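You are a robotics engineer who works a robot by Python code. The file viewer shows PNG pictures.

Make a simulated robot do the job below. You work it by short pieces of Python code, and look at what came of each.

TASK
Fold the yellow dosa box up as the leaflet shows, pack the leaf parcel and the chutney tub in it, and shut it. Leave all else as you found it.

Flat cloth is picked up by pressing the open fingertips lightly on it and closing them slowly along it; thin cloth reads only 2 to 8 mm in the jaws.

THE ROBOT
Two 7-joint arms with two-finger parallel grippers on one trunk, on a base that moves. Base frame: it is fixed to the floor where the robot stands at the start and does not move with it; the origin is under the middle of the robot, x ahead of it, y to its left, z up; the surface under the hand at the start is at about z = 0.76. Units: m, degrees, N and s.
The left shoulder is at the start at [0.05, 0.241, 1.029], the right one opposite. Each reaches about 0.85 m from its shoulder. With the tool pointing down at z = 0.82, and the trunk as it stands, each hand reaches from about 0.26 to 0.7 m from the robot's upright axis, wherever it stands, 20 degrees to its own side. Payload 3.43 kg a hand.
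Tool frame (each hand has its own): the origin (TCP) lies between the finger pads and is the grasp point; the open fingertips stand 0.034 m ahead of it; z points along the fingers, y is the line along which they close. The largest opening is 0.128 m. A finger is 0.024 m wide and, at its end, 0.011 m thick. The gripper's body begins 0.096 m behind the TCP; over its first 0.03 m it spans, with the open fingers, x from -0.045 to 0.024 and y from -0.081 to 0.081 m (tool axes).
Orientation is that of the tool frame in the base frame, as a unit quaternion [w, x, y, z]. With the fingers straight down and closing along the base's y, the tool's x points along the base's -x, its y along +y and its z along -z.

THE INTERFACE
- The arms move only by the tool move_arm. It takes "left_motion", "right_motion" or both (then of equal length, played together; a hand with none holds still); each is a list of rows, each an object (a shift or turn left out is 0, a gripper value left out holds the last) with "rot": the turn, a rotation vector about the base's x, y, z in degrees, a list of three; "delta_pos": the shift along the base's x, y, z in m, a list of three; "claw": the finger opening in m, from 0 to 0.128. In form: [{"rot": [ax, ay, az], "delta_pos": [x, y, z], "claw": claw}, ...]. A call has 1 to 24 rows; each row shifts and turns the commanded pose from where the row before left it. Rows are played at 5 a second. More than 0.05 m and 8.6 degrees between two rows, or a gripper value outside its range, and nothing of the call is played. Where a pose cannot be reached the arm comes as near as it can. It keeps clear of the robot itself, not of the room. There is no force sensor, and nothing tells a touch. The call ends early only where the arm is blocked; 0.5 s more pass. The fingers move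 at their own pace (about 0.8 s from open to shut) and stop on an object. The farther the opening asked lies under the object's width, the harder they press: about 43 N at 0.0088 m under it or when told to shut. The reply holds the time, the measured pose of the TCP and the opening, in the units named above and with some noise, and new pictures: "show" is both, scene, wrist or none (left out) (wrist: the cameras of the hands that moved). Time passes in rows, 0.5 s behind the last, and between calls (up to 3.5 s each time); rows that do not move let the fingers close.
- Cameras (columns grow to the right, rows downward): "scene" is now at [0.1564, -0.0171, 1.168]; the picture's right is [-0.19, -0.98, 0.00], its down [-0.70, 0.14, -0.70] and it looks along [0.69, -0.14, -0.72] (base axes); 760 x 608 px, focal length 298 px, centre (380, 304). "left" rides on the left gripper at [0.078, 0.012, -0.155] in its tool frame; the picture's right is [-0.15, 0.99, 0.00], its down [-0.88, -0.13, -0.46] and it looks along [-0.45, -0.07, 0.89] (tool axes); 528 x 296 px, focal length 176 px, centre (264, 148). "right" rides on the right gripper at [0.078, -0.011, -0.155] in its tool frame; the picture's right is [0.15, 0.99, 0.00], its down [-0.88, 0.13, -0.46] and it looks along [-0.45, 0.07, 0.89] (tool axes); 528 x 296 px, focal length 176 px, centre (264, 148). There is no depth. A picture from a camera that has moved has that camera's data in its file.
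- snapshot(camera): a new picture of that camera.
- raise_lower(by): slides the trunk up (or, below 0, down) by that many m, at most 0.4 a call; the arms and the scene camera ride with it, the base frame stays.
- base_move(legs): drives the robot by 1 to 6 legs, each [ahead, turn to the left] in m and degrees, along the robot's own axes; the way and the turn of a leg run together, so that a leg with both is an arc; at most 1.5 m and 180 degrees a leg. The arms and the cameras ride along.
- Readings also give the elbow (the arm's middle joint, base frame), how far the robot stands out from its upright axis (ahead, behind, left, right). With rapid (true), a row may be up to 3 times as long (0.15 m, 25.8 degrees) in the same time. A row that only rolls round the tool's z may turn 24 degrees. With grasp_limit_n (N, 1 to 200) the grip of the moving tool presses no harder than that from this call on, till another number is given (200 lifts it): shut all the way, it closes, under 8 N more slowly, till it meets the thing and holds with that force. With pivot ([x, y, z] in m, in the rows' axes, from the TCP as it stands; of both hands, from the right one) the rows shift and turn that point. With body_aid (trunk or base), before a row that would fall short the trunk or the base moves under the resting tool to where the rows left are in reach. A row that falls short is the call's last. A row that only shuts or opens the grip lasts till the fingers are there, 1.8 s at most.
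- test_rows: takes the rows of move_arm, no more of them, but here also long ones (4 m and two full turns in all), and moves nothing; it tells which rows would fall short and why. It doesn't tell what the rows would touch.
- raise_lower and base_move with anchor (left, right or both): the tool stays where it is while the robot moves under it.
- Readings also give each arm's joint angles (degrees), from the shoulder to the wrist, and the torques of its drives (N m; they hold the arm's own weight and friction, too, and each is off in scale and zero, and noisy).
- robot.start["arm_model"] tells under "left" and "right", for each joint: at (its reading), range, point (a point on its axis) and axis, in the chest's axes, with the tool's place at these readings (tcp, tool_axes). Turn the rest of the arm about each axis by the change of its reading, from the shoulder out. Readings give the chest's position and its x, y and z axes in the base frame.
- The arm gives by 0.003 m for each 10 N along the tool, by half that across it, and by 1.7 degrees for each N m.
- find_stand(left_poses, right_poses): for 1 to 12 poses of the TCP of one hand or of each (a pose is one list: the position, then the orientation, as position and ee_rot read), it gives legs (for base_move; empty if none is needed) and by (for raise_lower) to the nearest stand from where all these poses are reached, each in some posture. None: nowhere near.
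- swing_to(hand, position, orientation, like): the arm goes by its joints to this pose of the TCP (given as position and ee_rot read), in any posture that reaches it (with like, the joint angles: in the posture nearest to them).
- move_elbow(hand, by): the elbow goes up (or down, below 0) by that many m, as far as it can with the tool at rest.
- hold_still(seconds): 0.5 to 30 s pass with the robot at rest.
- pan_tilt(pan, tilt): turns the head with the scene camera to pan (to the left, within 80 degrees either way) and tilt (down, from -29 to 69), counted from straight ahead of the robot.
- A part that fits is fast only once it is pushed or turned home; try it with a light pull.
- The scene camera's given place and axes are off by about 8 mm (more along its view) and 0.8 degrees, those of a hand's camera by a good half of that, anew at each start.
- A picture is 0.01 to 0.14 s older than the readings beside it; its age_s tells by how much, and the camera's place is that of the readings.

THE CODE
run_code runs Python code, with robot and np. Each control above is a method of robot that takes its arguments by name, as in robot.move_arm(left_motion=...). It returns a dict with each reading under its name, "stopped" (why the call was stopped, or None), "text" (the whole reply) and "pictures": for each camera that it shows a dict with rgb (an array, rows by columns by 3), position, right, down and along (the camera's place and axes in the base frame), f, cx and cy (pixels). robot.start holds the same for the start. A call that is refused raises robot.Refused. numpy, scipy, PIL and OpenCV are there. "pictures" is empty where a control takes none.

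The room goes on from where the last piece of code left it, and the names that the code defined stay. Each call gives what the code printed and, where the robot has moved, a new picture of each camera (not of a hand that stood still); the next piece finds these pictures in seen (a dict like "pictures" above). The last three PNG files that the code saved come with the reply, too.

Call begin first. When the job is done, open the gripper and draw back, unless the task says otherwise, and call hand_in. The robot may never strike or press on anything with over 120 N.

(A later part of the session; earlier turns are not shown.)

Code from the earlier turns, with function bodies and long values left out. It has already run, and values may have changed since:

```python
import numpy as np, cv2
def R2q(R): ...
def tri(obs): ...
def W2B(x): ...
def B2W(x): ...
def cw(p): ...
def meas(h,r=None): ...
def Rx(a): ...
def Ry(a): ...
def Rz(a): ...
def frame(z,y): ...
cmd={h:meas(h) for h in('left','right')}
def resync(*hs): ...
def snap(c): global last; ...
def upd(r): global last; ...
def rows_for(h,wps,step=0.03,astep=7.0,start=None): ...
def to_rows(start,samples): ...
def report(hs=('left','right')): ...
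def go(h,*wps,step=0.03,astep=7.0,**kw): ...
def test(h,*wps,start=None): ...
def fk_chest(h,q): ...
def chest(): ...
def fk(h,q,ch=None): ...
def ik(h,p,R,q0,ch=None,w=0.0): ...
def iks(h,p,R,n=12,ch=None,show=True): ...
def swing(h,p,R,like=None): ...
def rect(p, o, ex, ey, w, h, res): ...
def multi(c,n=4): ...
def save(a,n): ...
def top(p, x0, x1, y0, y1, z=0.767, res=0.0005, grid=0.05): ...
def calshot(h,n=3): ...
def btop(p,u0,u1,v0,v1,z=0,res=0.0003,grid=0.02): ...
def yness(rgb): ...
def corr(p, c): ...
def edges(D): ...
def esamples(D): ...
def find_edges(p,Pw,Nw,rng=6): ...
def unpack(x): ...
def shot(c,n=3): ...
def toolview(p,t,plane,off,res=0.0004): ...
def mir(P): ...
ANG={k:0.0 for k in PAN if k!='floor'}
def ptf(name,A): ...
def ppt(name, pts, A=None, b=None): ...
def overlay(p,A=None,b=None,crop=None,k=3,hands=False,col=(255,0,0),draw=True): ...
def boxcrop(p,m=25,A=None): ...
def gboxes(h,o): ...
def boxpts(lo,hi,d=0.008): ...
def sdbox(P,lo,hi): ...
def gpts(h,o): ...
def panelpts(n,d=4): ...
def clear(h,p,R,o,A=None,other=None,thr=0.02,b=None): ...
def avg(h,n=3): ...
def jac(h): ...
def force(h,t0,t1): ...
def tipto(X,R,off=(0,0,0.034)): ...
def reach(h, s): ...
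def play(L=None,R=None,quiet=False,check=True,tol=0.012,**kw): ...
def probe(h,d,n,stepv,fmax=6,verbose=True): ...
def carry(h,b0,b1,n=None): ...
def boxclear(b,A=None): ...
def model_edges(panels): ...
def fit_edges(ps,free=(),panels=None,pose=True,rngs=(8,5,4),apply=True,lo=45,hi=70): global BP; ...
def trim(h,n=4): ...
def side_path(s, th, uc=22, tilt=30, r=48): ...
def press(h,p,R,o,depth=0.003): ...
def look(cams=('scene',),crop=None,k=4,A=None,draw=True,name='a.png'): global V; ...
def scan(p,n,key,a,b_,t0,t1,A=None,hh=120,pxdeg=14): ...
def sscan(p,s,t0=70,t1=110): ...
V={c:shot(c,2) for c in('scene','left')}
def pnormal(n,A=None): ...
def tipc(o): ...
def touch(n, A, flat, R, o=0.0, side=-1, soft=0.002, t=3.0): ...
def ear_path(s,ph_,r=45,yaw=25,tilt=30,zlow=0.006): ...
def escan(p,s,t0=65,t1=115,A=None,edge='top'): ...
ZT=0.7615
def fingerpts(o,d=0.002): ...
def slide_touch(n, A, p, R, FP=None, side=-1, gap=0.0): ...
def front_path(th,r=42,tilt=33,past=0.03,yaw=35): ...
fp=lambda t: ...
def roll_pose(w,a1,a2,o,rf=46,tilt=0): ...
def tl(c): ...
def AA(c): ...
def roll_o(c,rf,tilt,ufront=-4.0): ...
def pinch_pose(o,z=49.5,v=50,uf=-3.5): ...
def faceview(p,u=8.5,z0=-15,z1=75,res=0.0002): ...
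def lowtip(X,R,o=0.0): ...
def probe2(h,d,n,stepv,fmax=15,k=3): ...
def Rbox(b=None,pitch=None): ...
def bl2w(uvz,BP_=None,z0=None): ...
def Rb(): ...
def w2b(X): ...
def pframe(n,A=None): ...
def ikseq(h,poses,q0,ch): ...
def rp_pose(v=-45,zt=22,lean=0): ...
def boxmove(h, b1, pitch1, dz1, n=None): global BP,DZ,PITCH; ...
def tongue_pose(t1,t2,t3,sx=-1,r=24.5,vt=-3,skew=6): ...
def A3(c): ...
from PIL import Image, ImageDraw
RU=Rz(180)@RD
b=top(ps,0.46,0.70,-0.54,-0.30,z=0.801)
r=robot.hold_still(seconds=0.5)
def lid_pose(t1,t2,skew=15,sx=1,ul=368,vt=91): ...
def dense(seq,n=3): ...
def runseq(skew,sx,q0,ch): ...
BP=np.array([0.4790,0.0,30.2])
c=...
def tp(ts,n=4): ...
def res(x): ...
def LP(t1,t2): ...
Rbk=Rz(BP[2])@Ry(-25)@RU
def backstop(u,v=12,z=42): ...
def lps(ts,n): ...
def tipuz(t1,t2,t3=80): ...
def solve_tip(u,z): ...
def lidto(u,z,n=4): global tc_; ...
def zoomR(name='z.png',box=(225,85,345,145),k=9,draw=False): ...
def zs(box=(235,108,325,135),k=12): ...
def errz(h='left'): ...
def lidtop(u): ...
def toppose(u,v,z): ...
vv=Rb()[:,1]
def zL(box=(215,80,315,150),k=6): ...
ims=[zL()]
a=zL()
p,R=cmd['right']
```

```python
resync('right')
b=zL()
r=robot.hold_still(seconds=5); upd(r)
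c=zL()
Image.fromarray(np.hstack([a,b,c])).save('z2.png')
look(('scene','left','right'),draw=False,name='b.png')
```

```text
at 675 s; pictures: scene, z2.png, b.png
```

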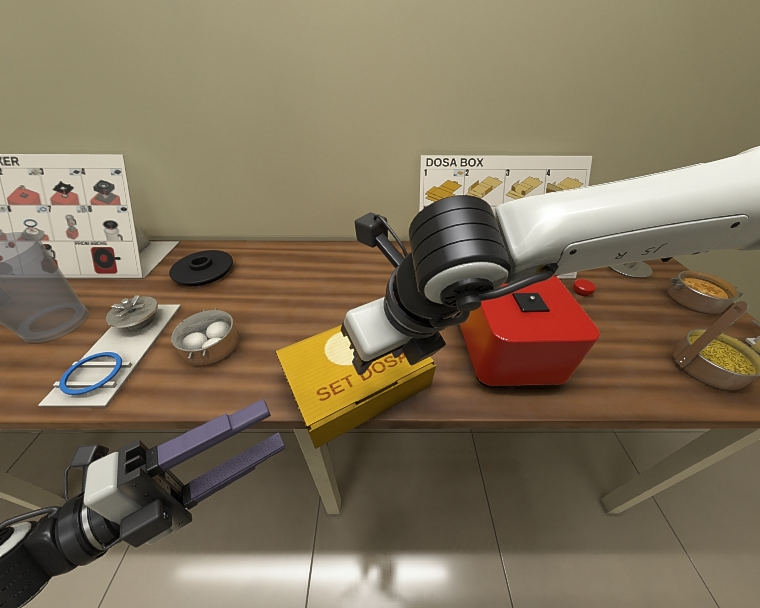

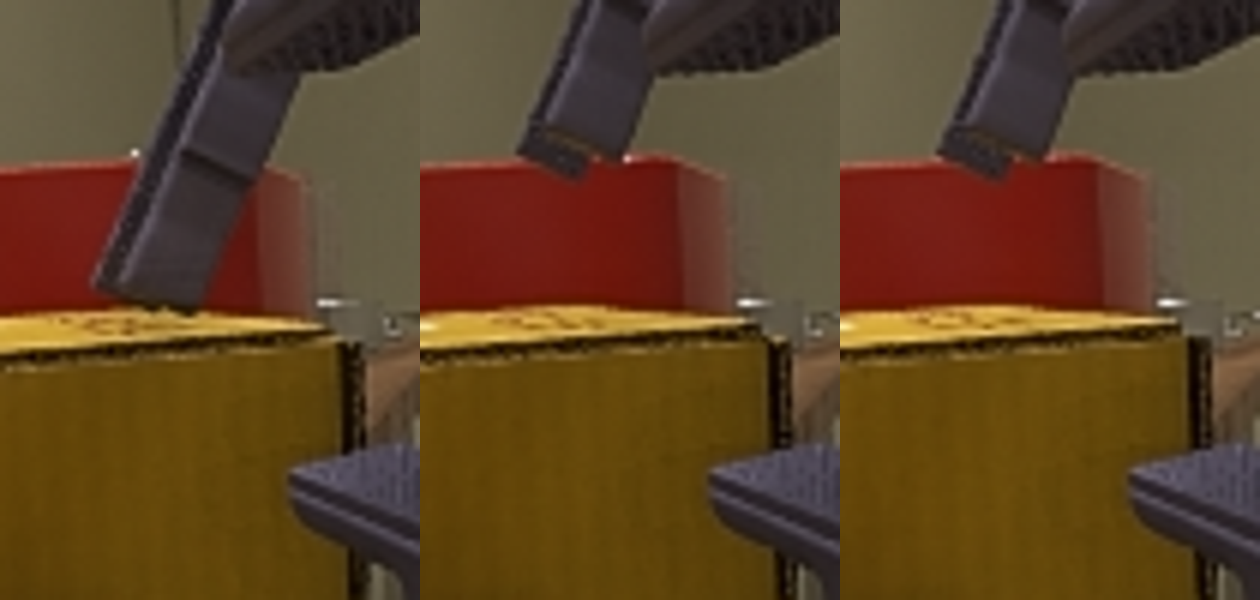

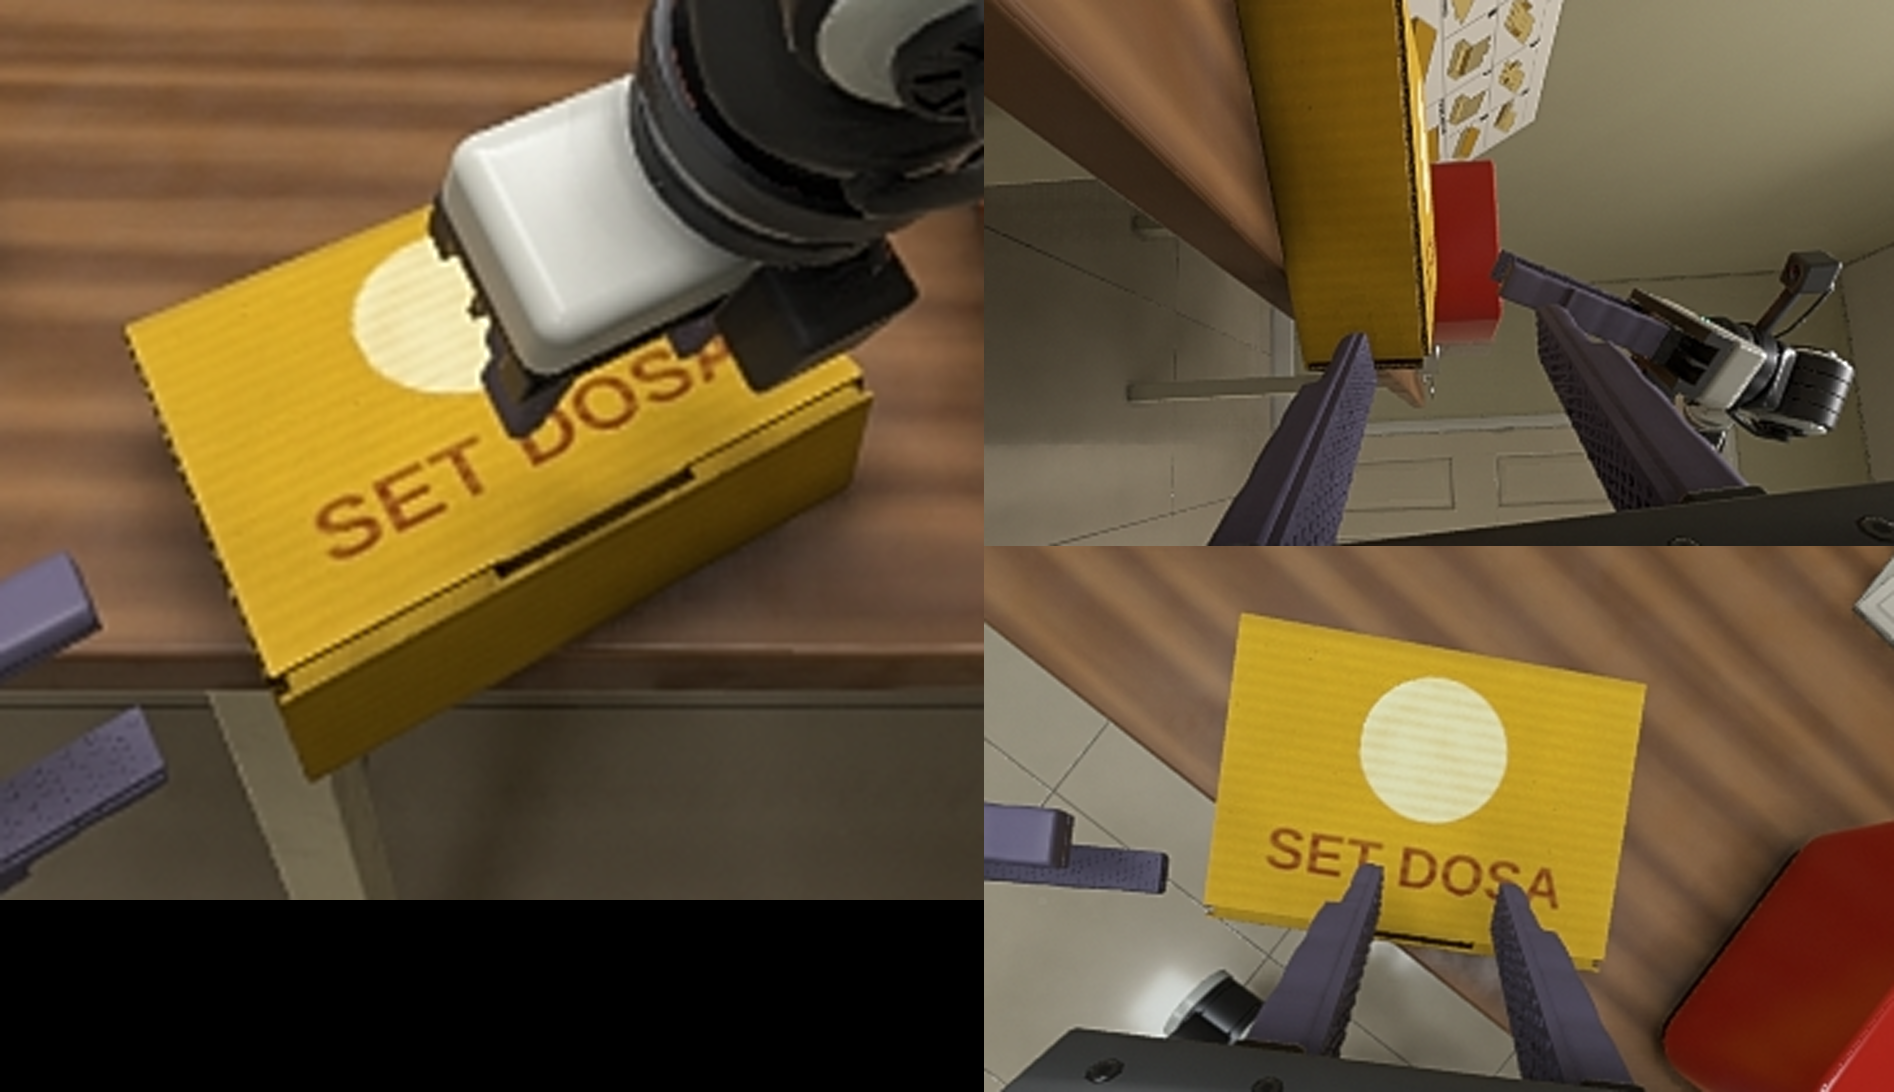

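```python
ANG.update(back=86,lid=93.5,tongue=86)
print(fit_edges([V['scene'],V['right']],free=('back','lid'),pose=True,rngs=(4,3,3)))
p,R=cmd['left']
go('left',(p+vv*0.02+[0,0,0.03],R,0.07),(np.array([0.45,0.27,0.98]),R,0.07),step=0.02)
b0=BP.copy()
def cof(b): return np.array([b[0]+0.08*np.cos(np.radians(b[2])),b[1]+0.08*np.sin(np.radians(b[2]))])
path=[]; c=cof(b0); n=14
for k in range(1,n+1):
    th=b0[2]+(8-b0[2])*k/n; thm=b0[2]+(8-b0[2])*(k-.5)/n
    c=c+0.075/n*np.array([np.cos(np.radians(thm)),np.sin(np.radians(thm))])
    path.append(np.array([c[0]-0.08*np.cos(np.radians(th)),c[1]-0.08*np.sin(np.radians(th)),th]))
def pusher(b,u=-5,v=0,z=32):
    Rk=Rz(b[2])@Ry(-25)@RU
    return np.array([b[0],b[1],ZT])+Rz(b[2])@np.array([u,v,z])/1000.-0.034*Rk[:,2]-0.012*Rk[:,0],Rk
print(path[-1])
w0=[(pusher(b0,-25,0,112)[0],pusher(b0)[1],0.12),(pusher(b0,-22,0,32)[0],pusher(b0)[1],0.12)]
test('right',*w0,pusher(b0),*[pusher(b) for b in path[::3]],pusher(path[-1]))
print(clear('right',*pusher(b0),0.12,thr=0.02))
```

```text
fit [ 0.4768 -0.0008 29.9232] {'back': 87.3, 'lid': 95.0} n 159 med 0.13
[ 0.4768 -0.0008 29.9232 87.3198 95.0431]
left pos [0.45   0.2723 0.9795] err mm [ 0.   2.3 -0.5] rot err [ 0.5  0.4 -0.1] open 0.0708 q [-49.3, 64.4, 37.2, 120.8, -18.6, 43.0, 0.3]
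[0.5374 0.0522 8.    ]
every row is in reach
[(2.2, 'f+tip', 'front'), (7.0, 'f+tip', 'eR'), (7.0, 'f-tip', 'eL'), (11.4, 'f-tip', 'flap')]
at 678 s; pictures: scene, left
```

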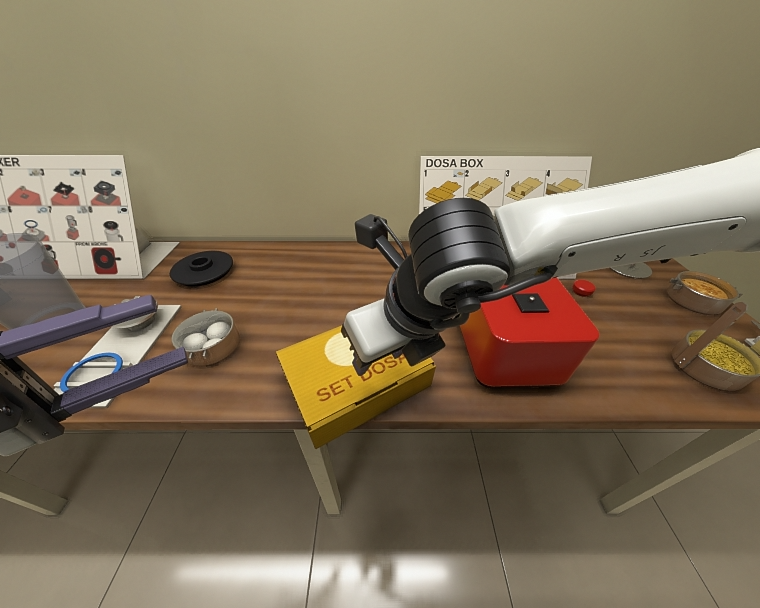

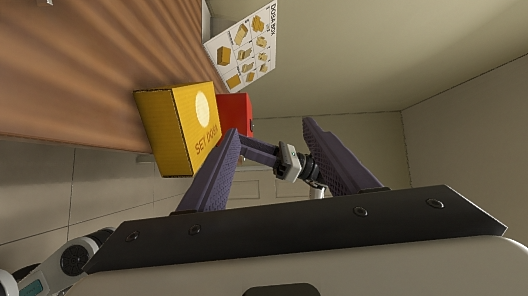

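```python
go('right',w0[0],step=0.015,quiet=True)
trim('right')
go('right',w0[1],step=0.02)
go('right',(*pusher(b0,-7),0.12),step=0.006,quiet=True)
go('right',*[(*pusher(b),0.12) for b in path[:7]],step=0.006,astep=2)
BP=path[6].copy()
look(('scene','right'))
```

```text
trim right [ 2.   0.1 -0.1] [-0.28 -0.02 -0.16]
right pos [ 0.4339 -0.0243  0.8208] err mm [-2.   0.   1.6] rot err [ 0.4  0.  -0. ] open 0.1205 q [97.5, 24.4, -111.9, 128.5, -122.9, 65.8, 83.7]
right pos [0.4753 0.019  0.8186] err mm [-0.7  0.2 -0.6] rot err [0.2 0.2 0.3] open 0.1205 q [95.3, 13.7, -108.7, 114.6, -118.9, 69.8, 89.7]
at 686 s; pictures: scene, right, a.png
```

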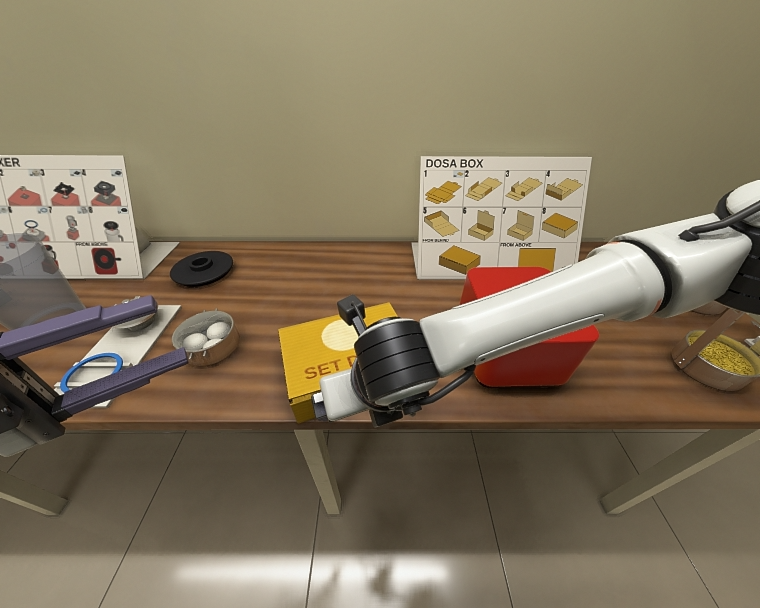

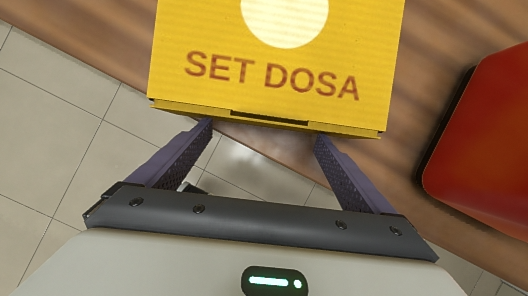

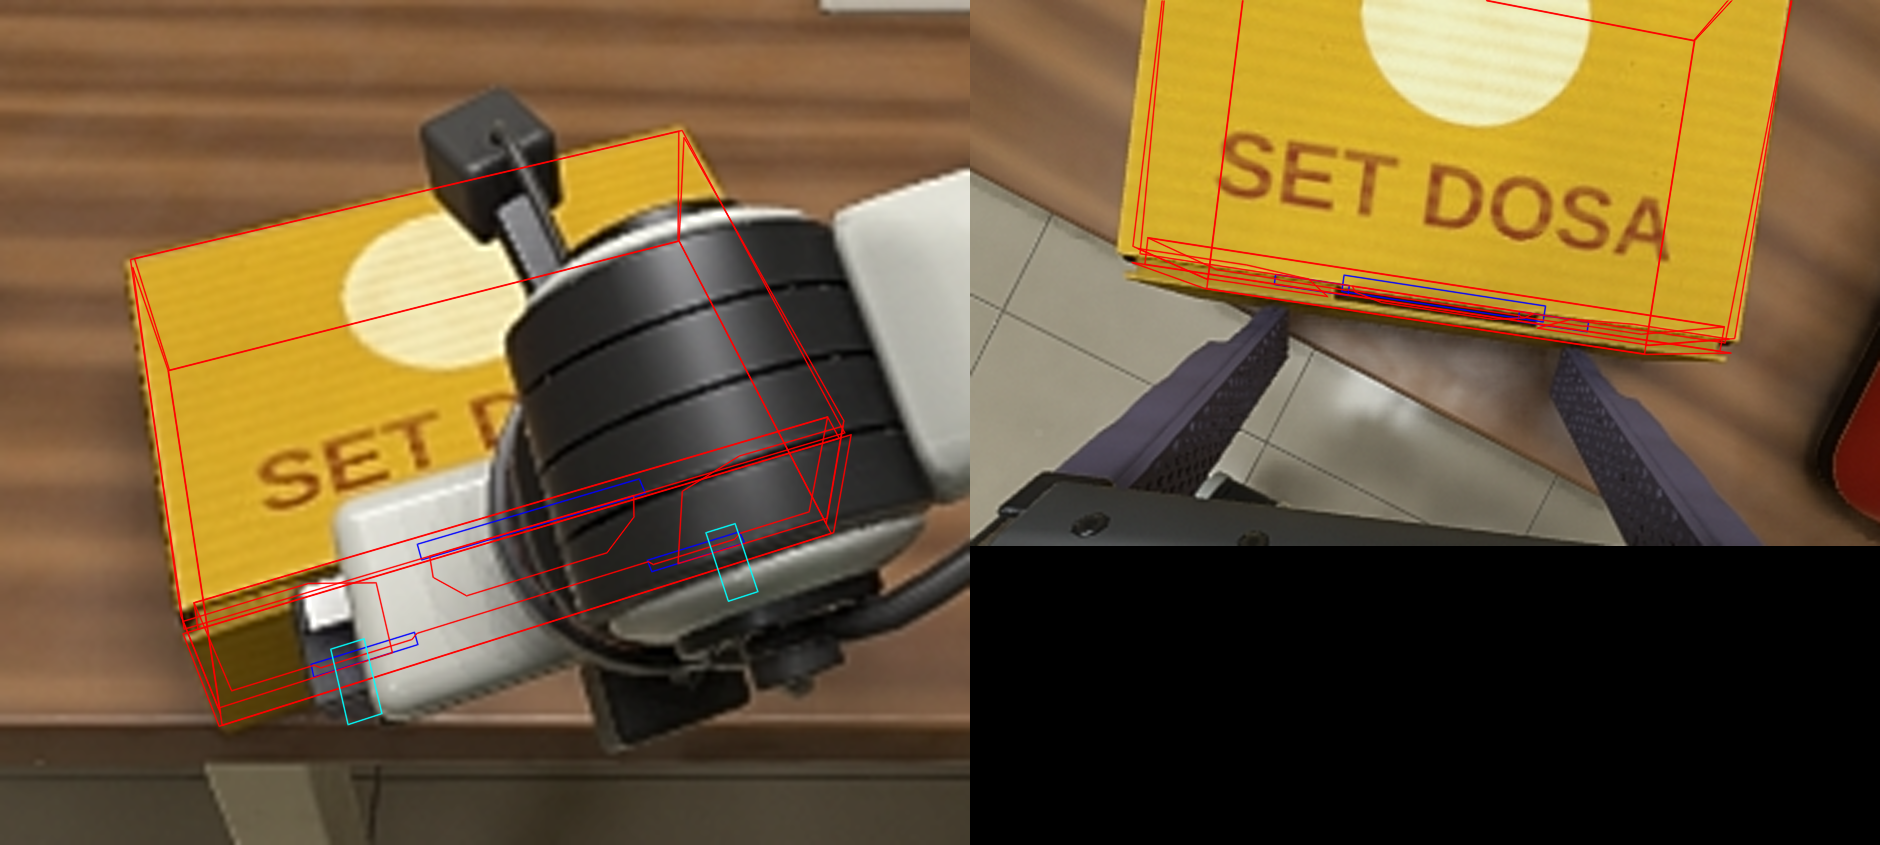

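```python
go('right',*[(*pusher(b),0.12) for b in path[7:]],step=0.006,astep=2)
BP=path[-1].copy()
go('right',(*pusher(BP,-25),0.12),step=0.008,quiet=True)
go('right',(*pusher(BP,-35,-10,110),0.12),step=0.02,quiet=True)
pR,RR=cmd['right']
wr=[(np.array([0.46,-0.12,0.98]),RR,0.12)]
test('right',*wr)
go('right',*wr,step=0.02)
ps=shot('scene'); pr=shot('right'); pl=shot('left')
print(fit_edges([ps,pr,pl],free=(),pose=True,rngs=(6,4,3)))
look(('scene','left','right'),draw=False)
```

```text
right pos [0.5061 0.0473 0.8172] err mm [-1.4 -0.7 -2. ] rot err [0.5 0.1 0.4] open 0.1205 q [93.2, 5.9, -106.3, 102.3, -116.2, 73.8, 94.9]
every row is in reach
right pos [ 0.4579 -0.1204  0.9788] err mm [-2.1 -0.4 -1.2] rot err [ 0.  -0.1  0.4] open 0.1205 q [110.6, 41.7, -91.7, 131.4, -95.4, 85.0, 82.1]
fit [0.5383 0.0551 8.6709] {} n 214 med 0.41
[0.5383 0.0551 8.6709]
at 694 s; pictures: scene, right, a.png
```

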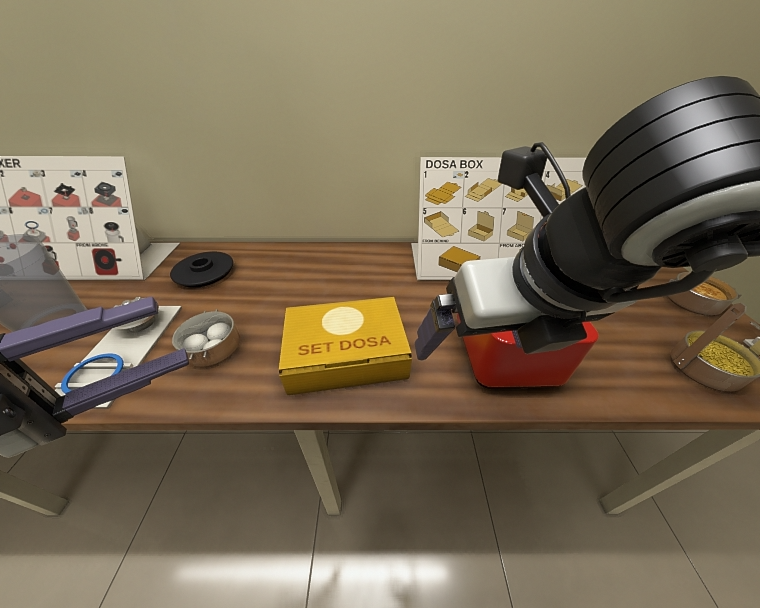

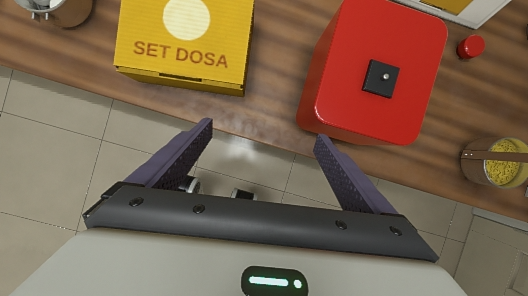

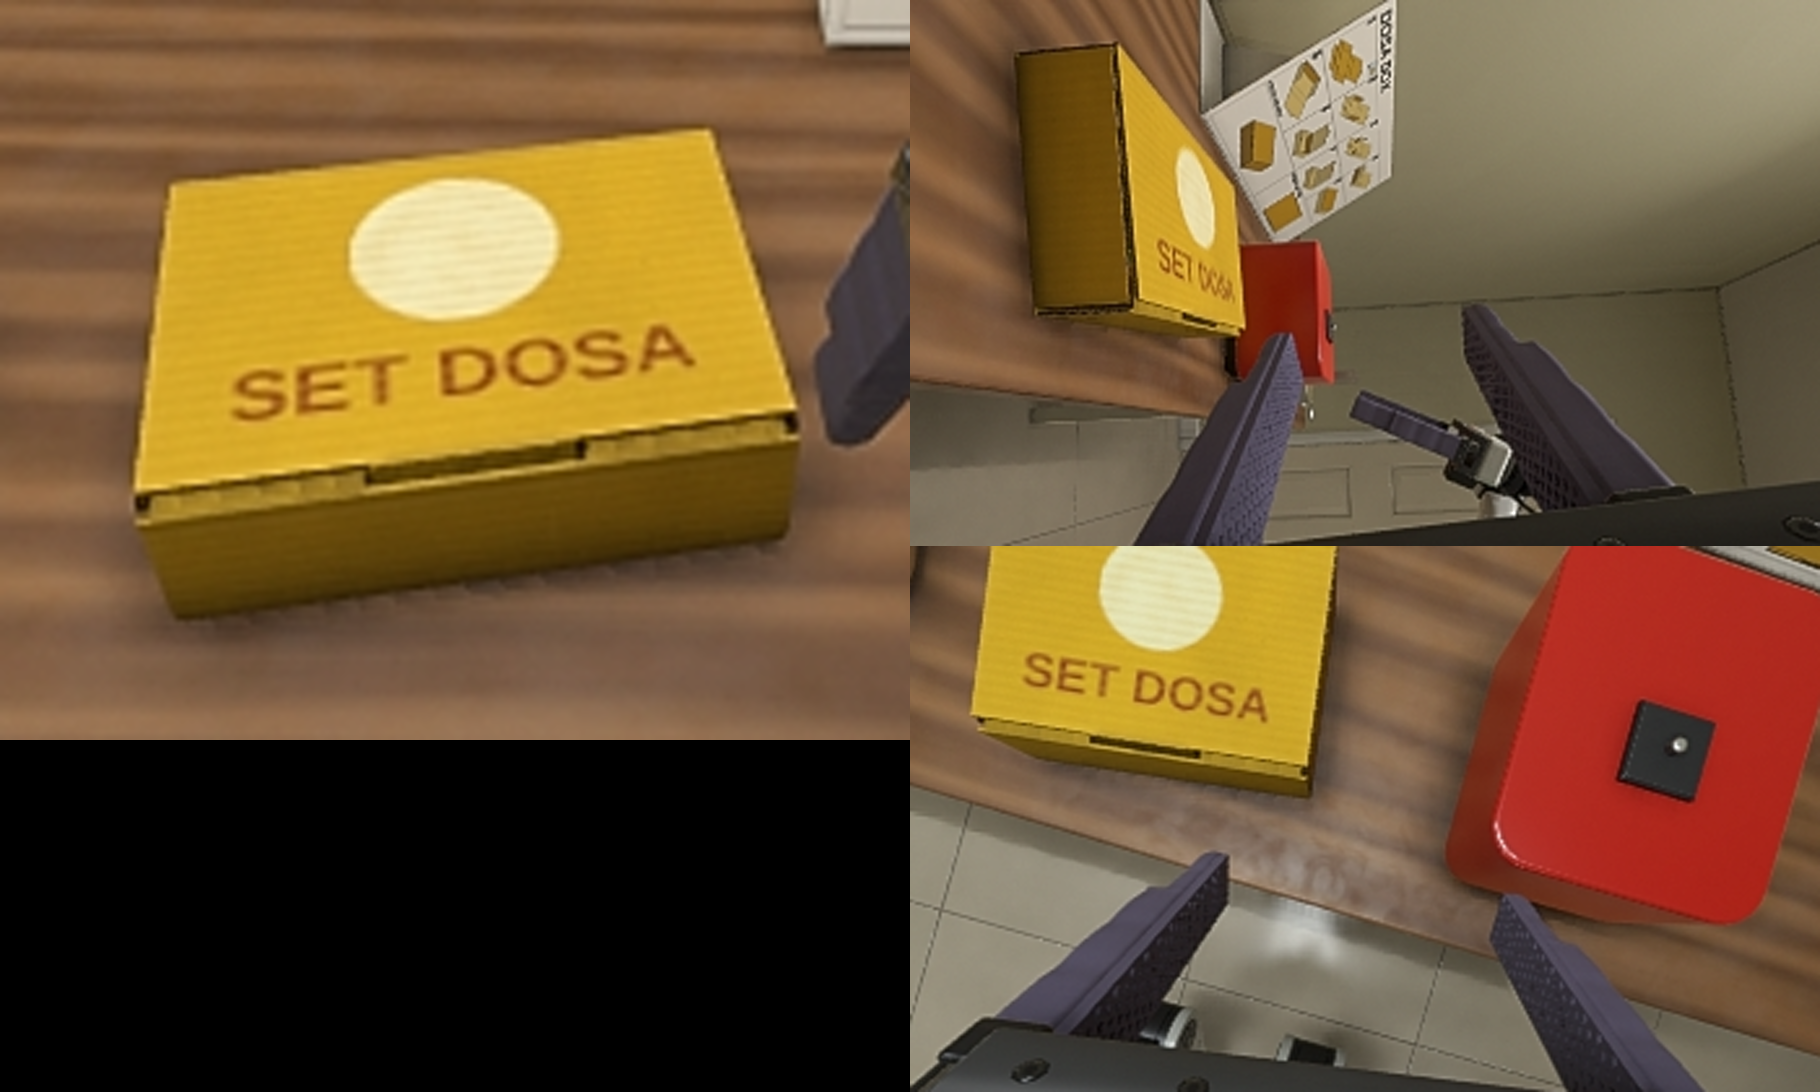

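```python
def sideview():
    pl=shot('left',4)
    im=Image.fromarray(pl['rgb']).crop((125,5,265,150)).resize((840,870),Image.BICUBIC).rotate(90,expand=True)
    return pl,np.array(im)
plA,a=sideview(); psA=shot('scene',4)
r=robot.hold_still(seconds=30); upd(r)
plB,b=sideview(); psB=shot('scene',4)
Image.fromarray(np.hstack([a,b])).save('z2.png')
box=(265,285,425,400)
Image.fromarray(np.hstack([np.array(Image.fromarray(x['rgb']).crop(box).resize((880,632),Image.BICUBIC)) for x in (psA,psB)])).save('z3.png')
```

```text
at 724 s; pictures: scene, z2.png, z3.png
```

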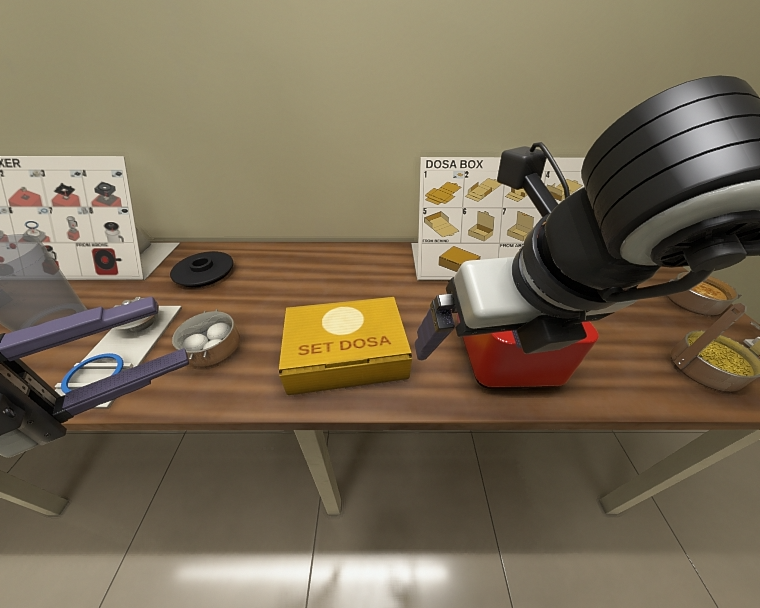

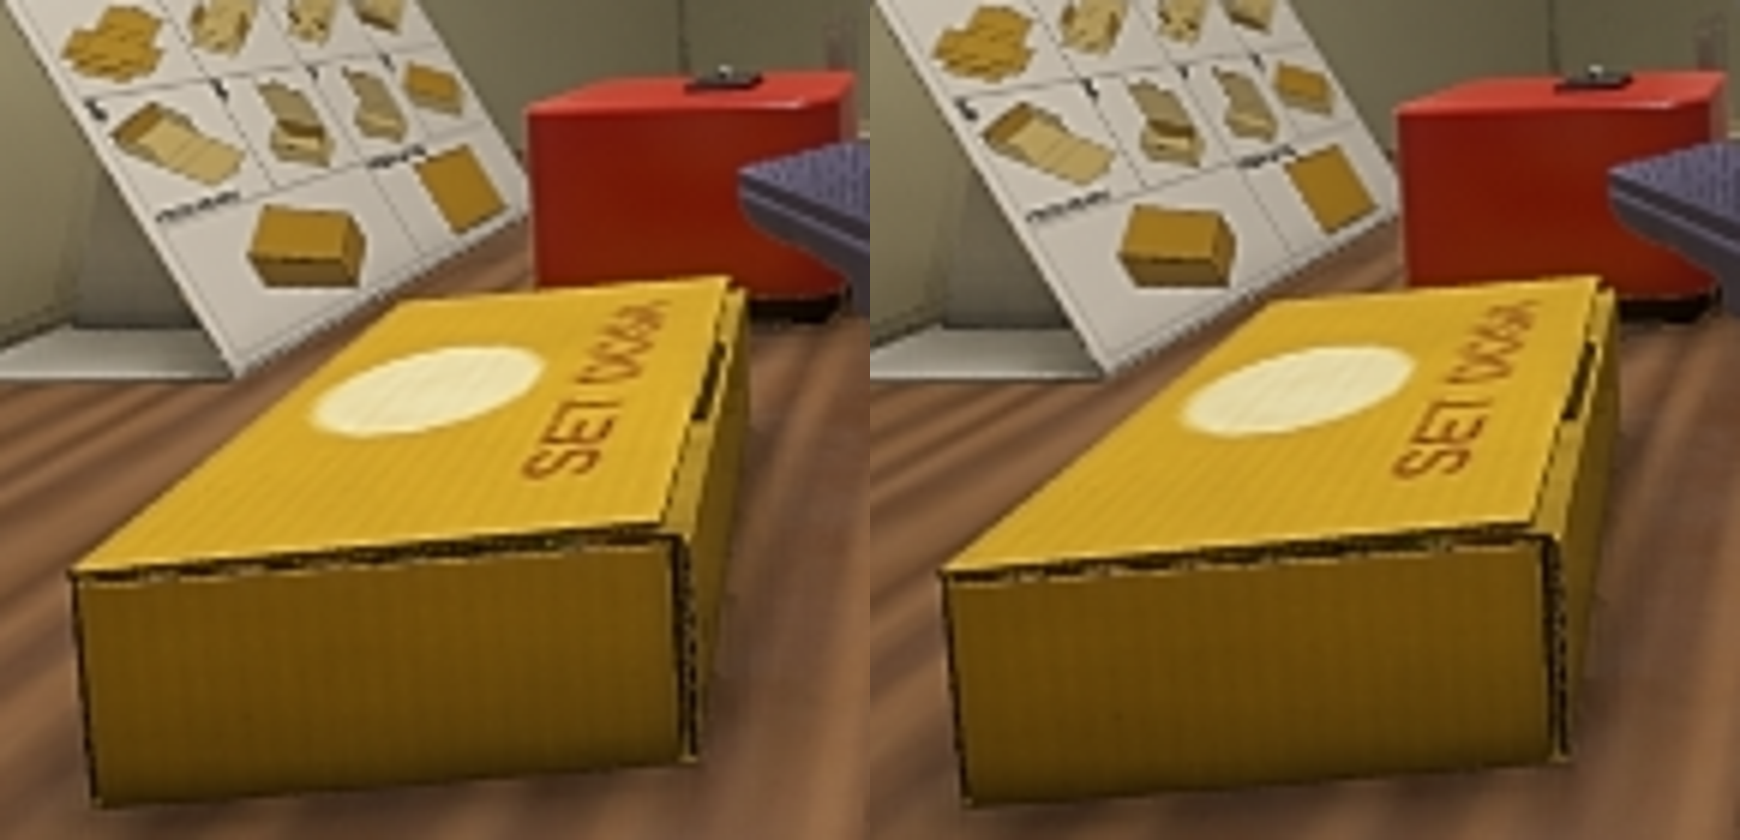

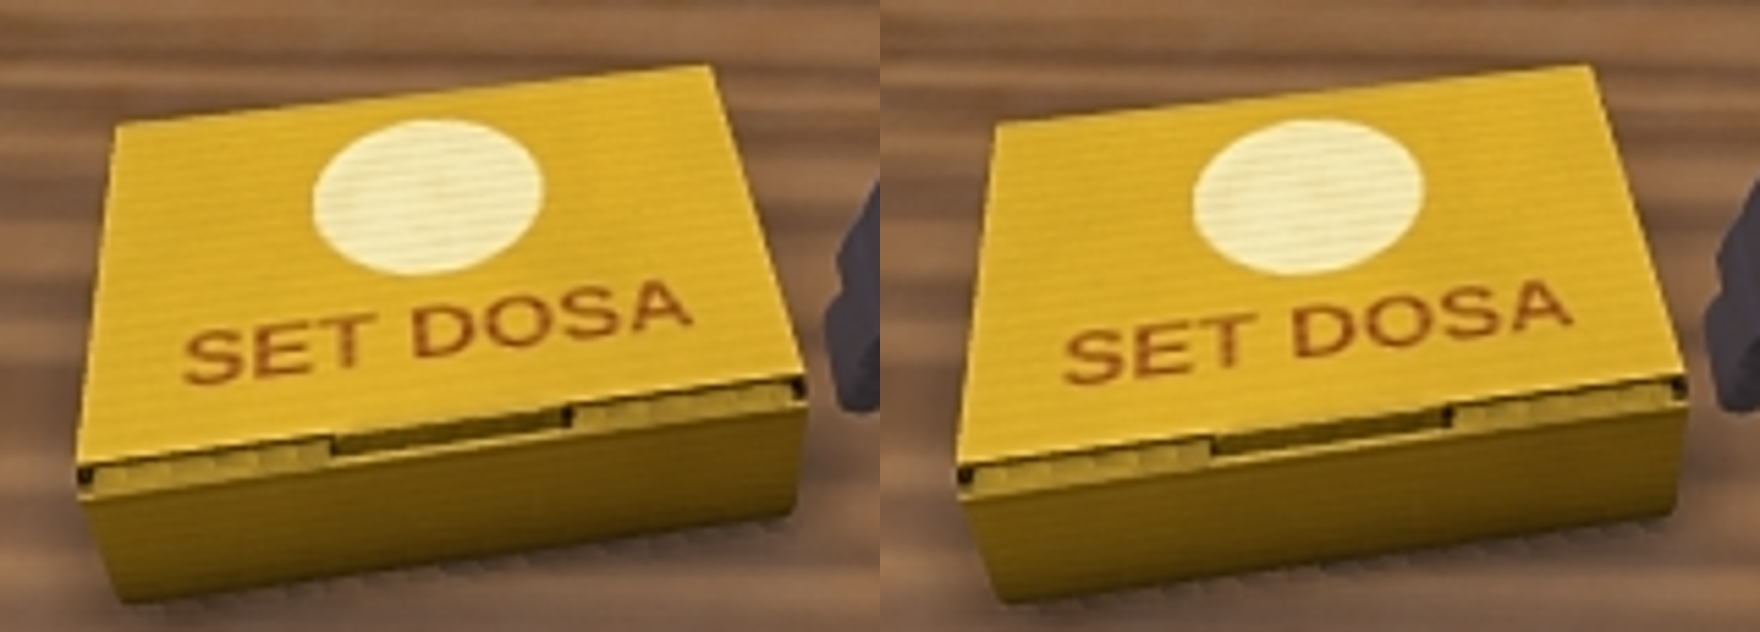

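```python
r=robot.base_move(legs=[[-0.10,0]]); upd(r); resync(); print(r['stopped'])
pR,RR=cmd['right']
w=(pR+[0.04,-0.22,0.06],RR,0.12)
t=test('right',w)
if 'every row' in t['text']: go('right',w,step=0.025)
pLq,RLq=cmd['left']
w=(pLq+[0.03,0.12,0.08],RLq,0.12)
t=test('left',w)
if 'every row' in t['text']: go('left',w,step=0.025)
ps=shot('scene')
Image.fromarray(np.hstack([robot.start['pictures']['scene']['rgb'],ps['rgb']])).save('cmp.png')
report()
```

```text
None
every row is in reach
right pos [ 0.3992 -0.3408  1.0388] err mm [ 1.  -0.7 -0.5] rot err [0.1 0.1 0. ] open 0.1205 q [113.0, 76.8, -86.4, 118.7, -86.7, 89.3, 34.2]
every row is in reach
left pos [0.3818 0.3938 1.0594] err mm [0.5 0.9 0.4] rot err [ 0.1  0.1 -0. ] open 0.1204 q [-43.4, 70.3, 50.1, 98.2, -17.6, 63.9, 13.2]
left pos [0.3818 0.3938 1.0594] err mm [0.5 0.9 0.4] rot err [ 0.1  0.1 -0. ] open 0.1204 q [-43.4, 70.3, 50.1, 98.2, -17.6, 63.9, 13.2]
right pos [ 0.3991 -0.3403  1.0385] err mm [ 0.9 -0.2 -0.8] rot err [0. 0. 0.] open 0.1205 q [113.2, 76.6, -86.4, 118.7, -86.7, 89.5, 34.4]
at 730 s; pictures: scene, right, left, cmp.png
```

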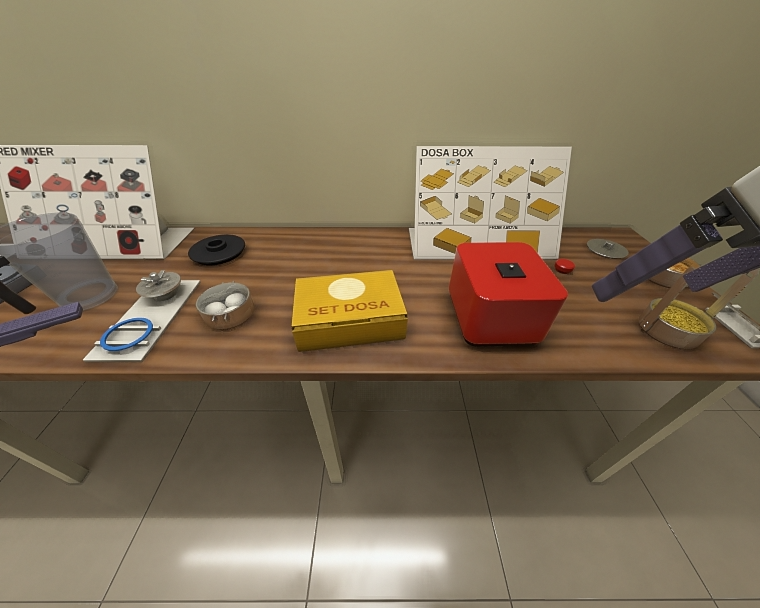

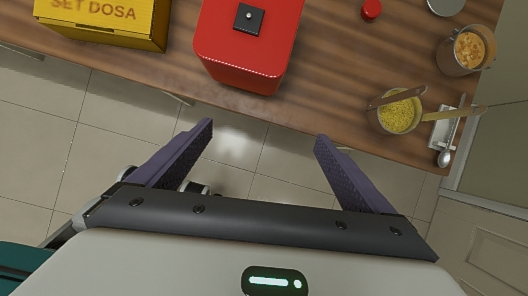

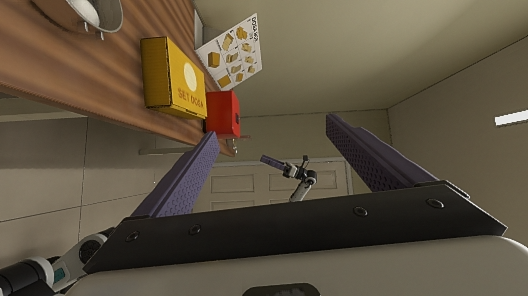

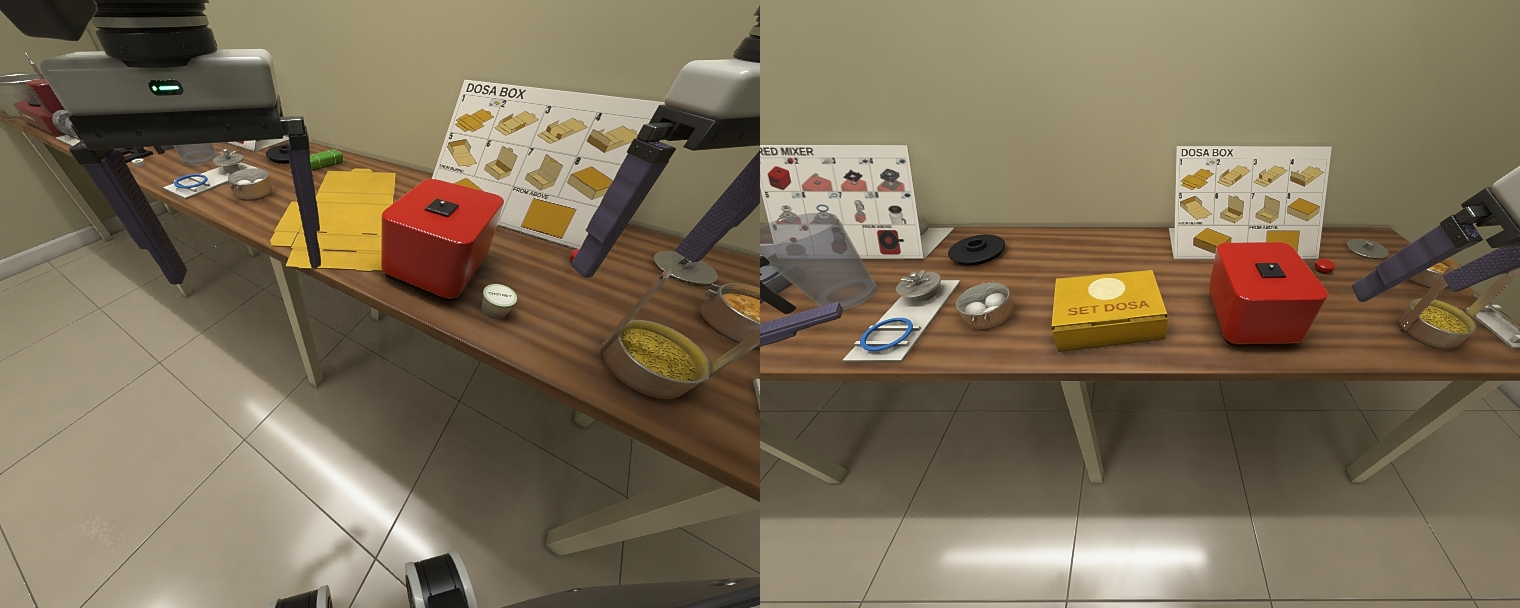

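Request:
hand_in()

```text
Handed in.
```

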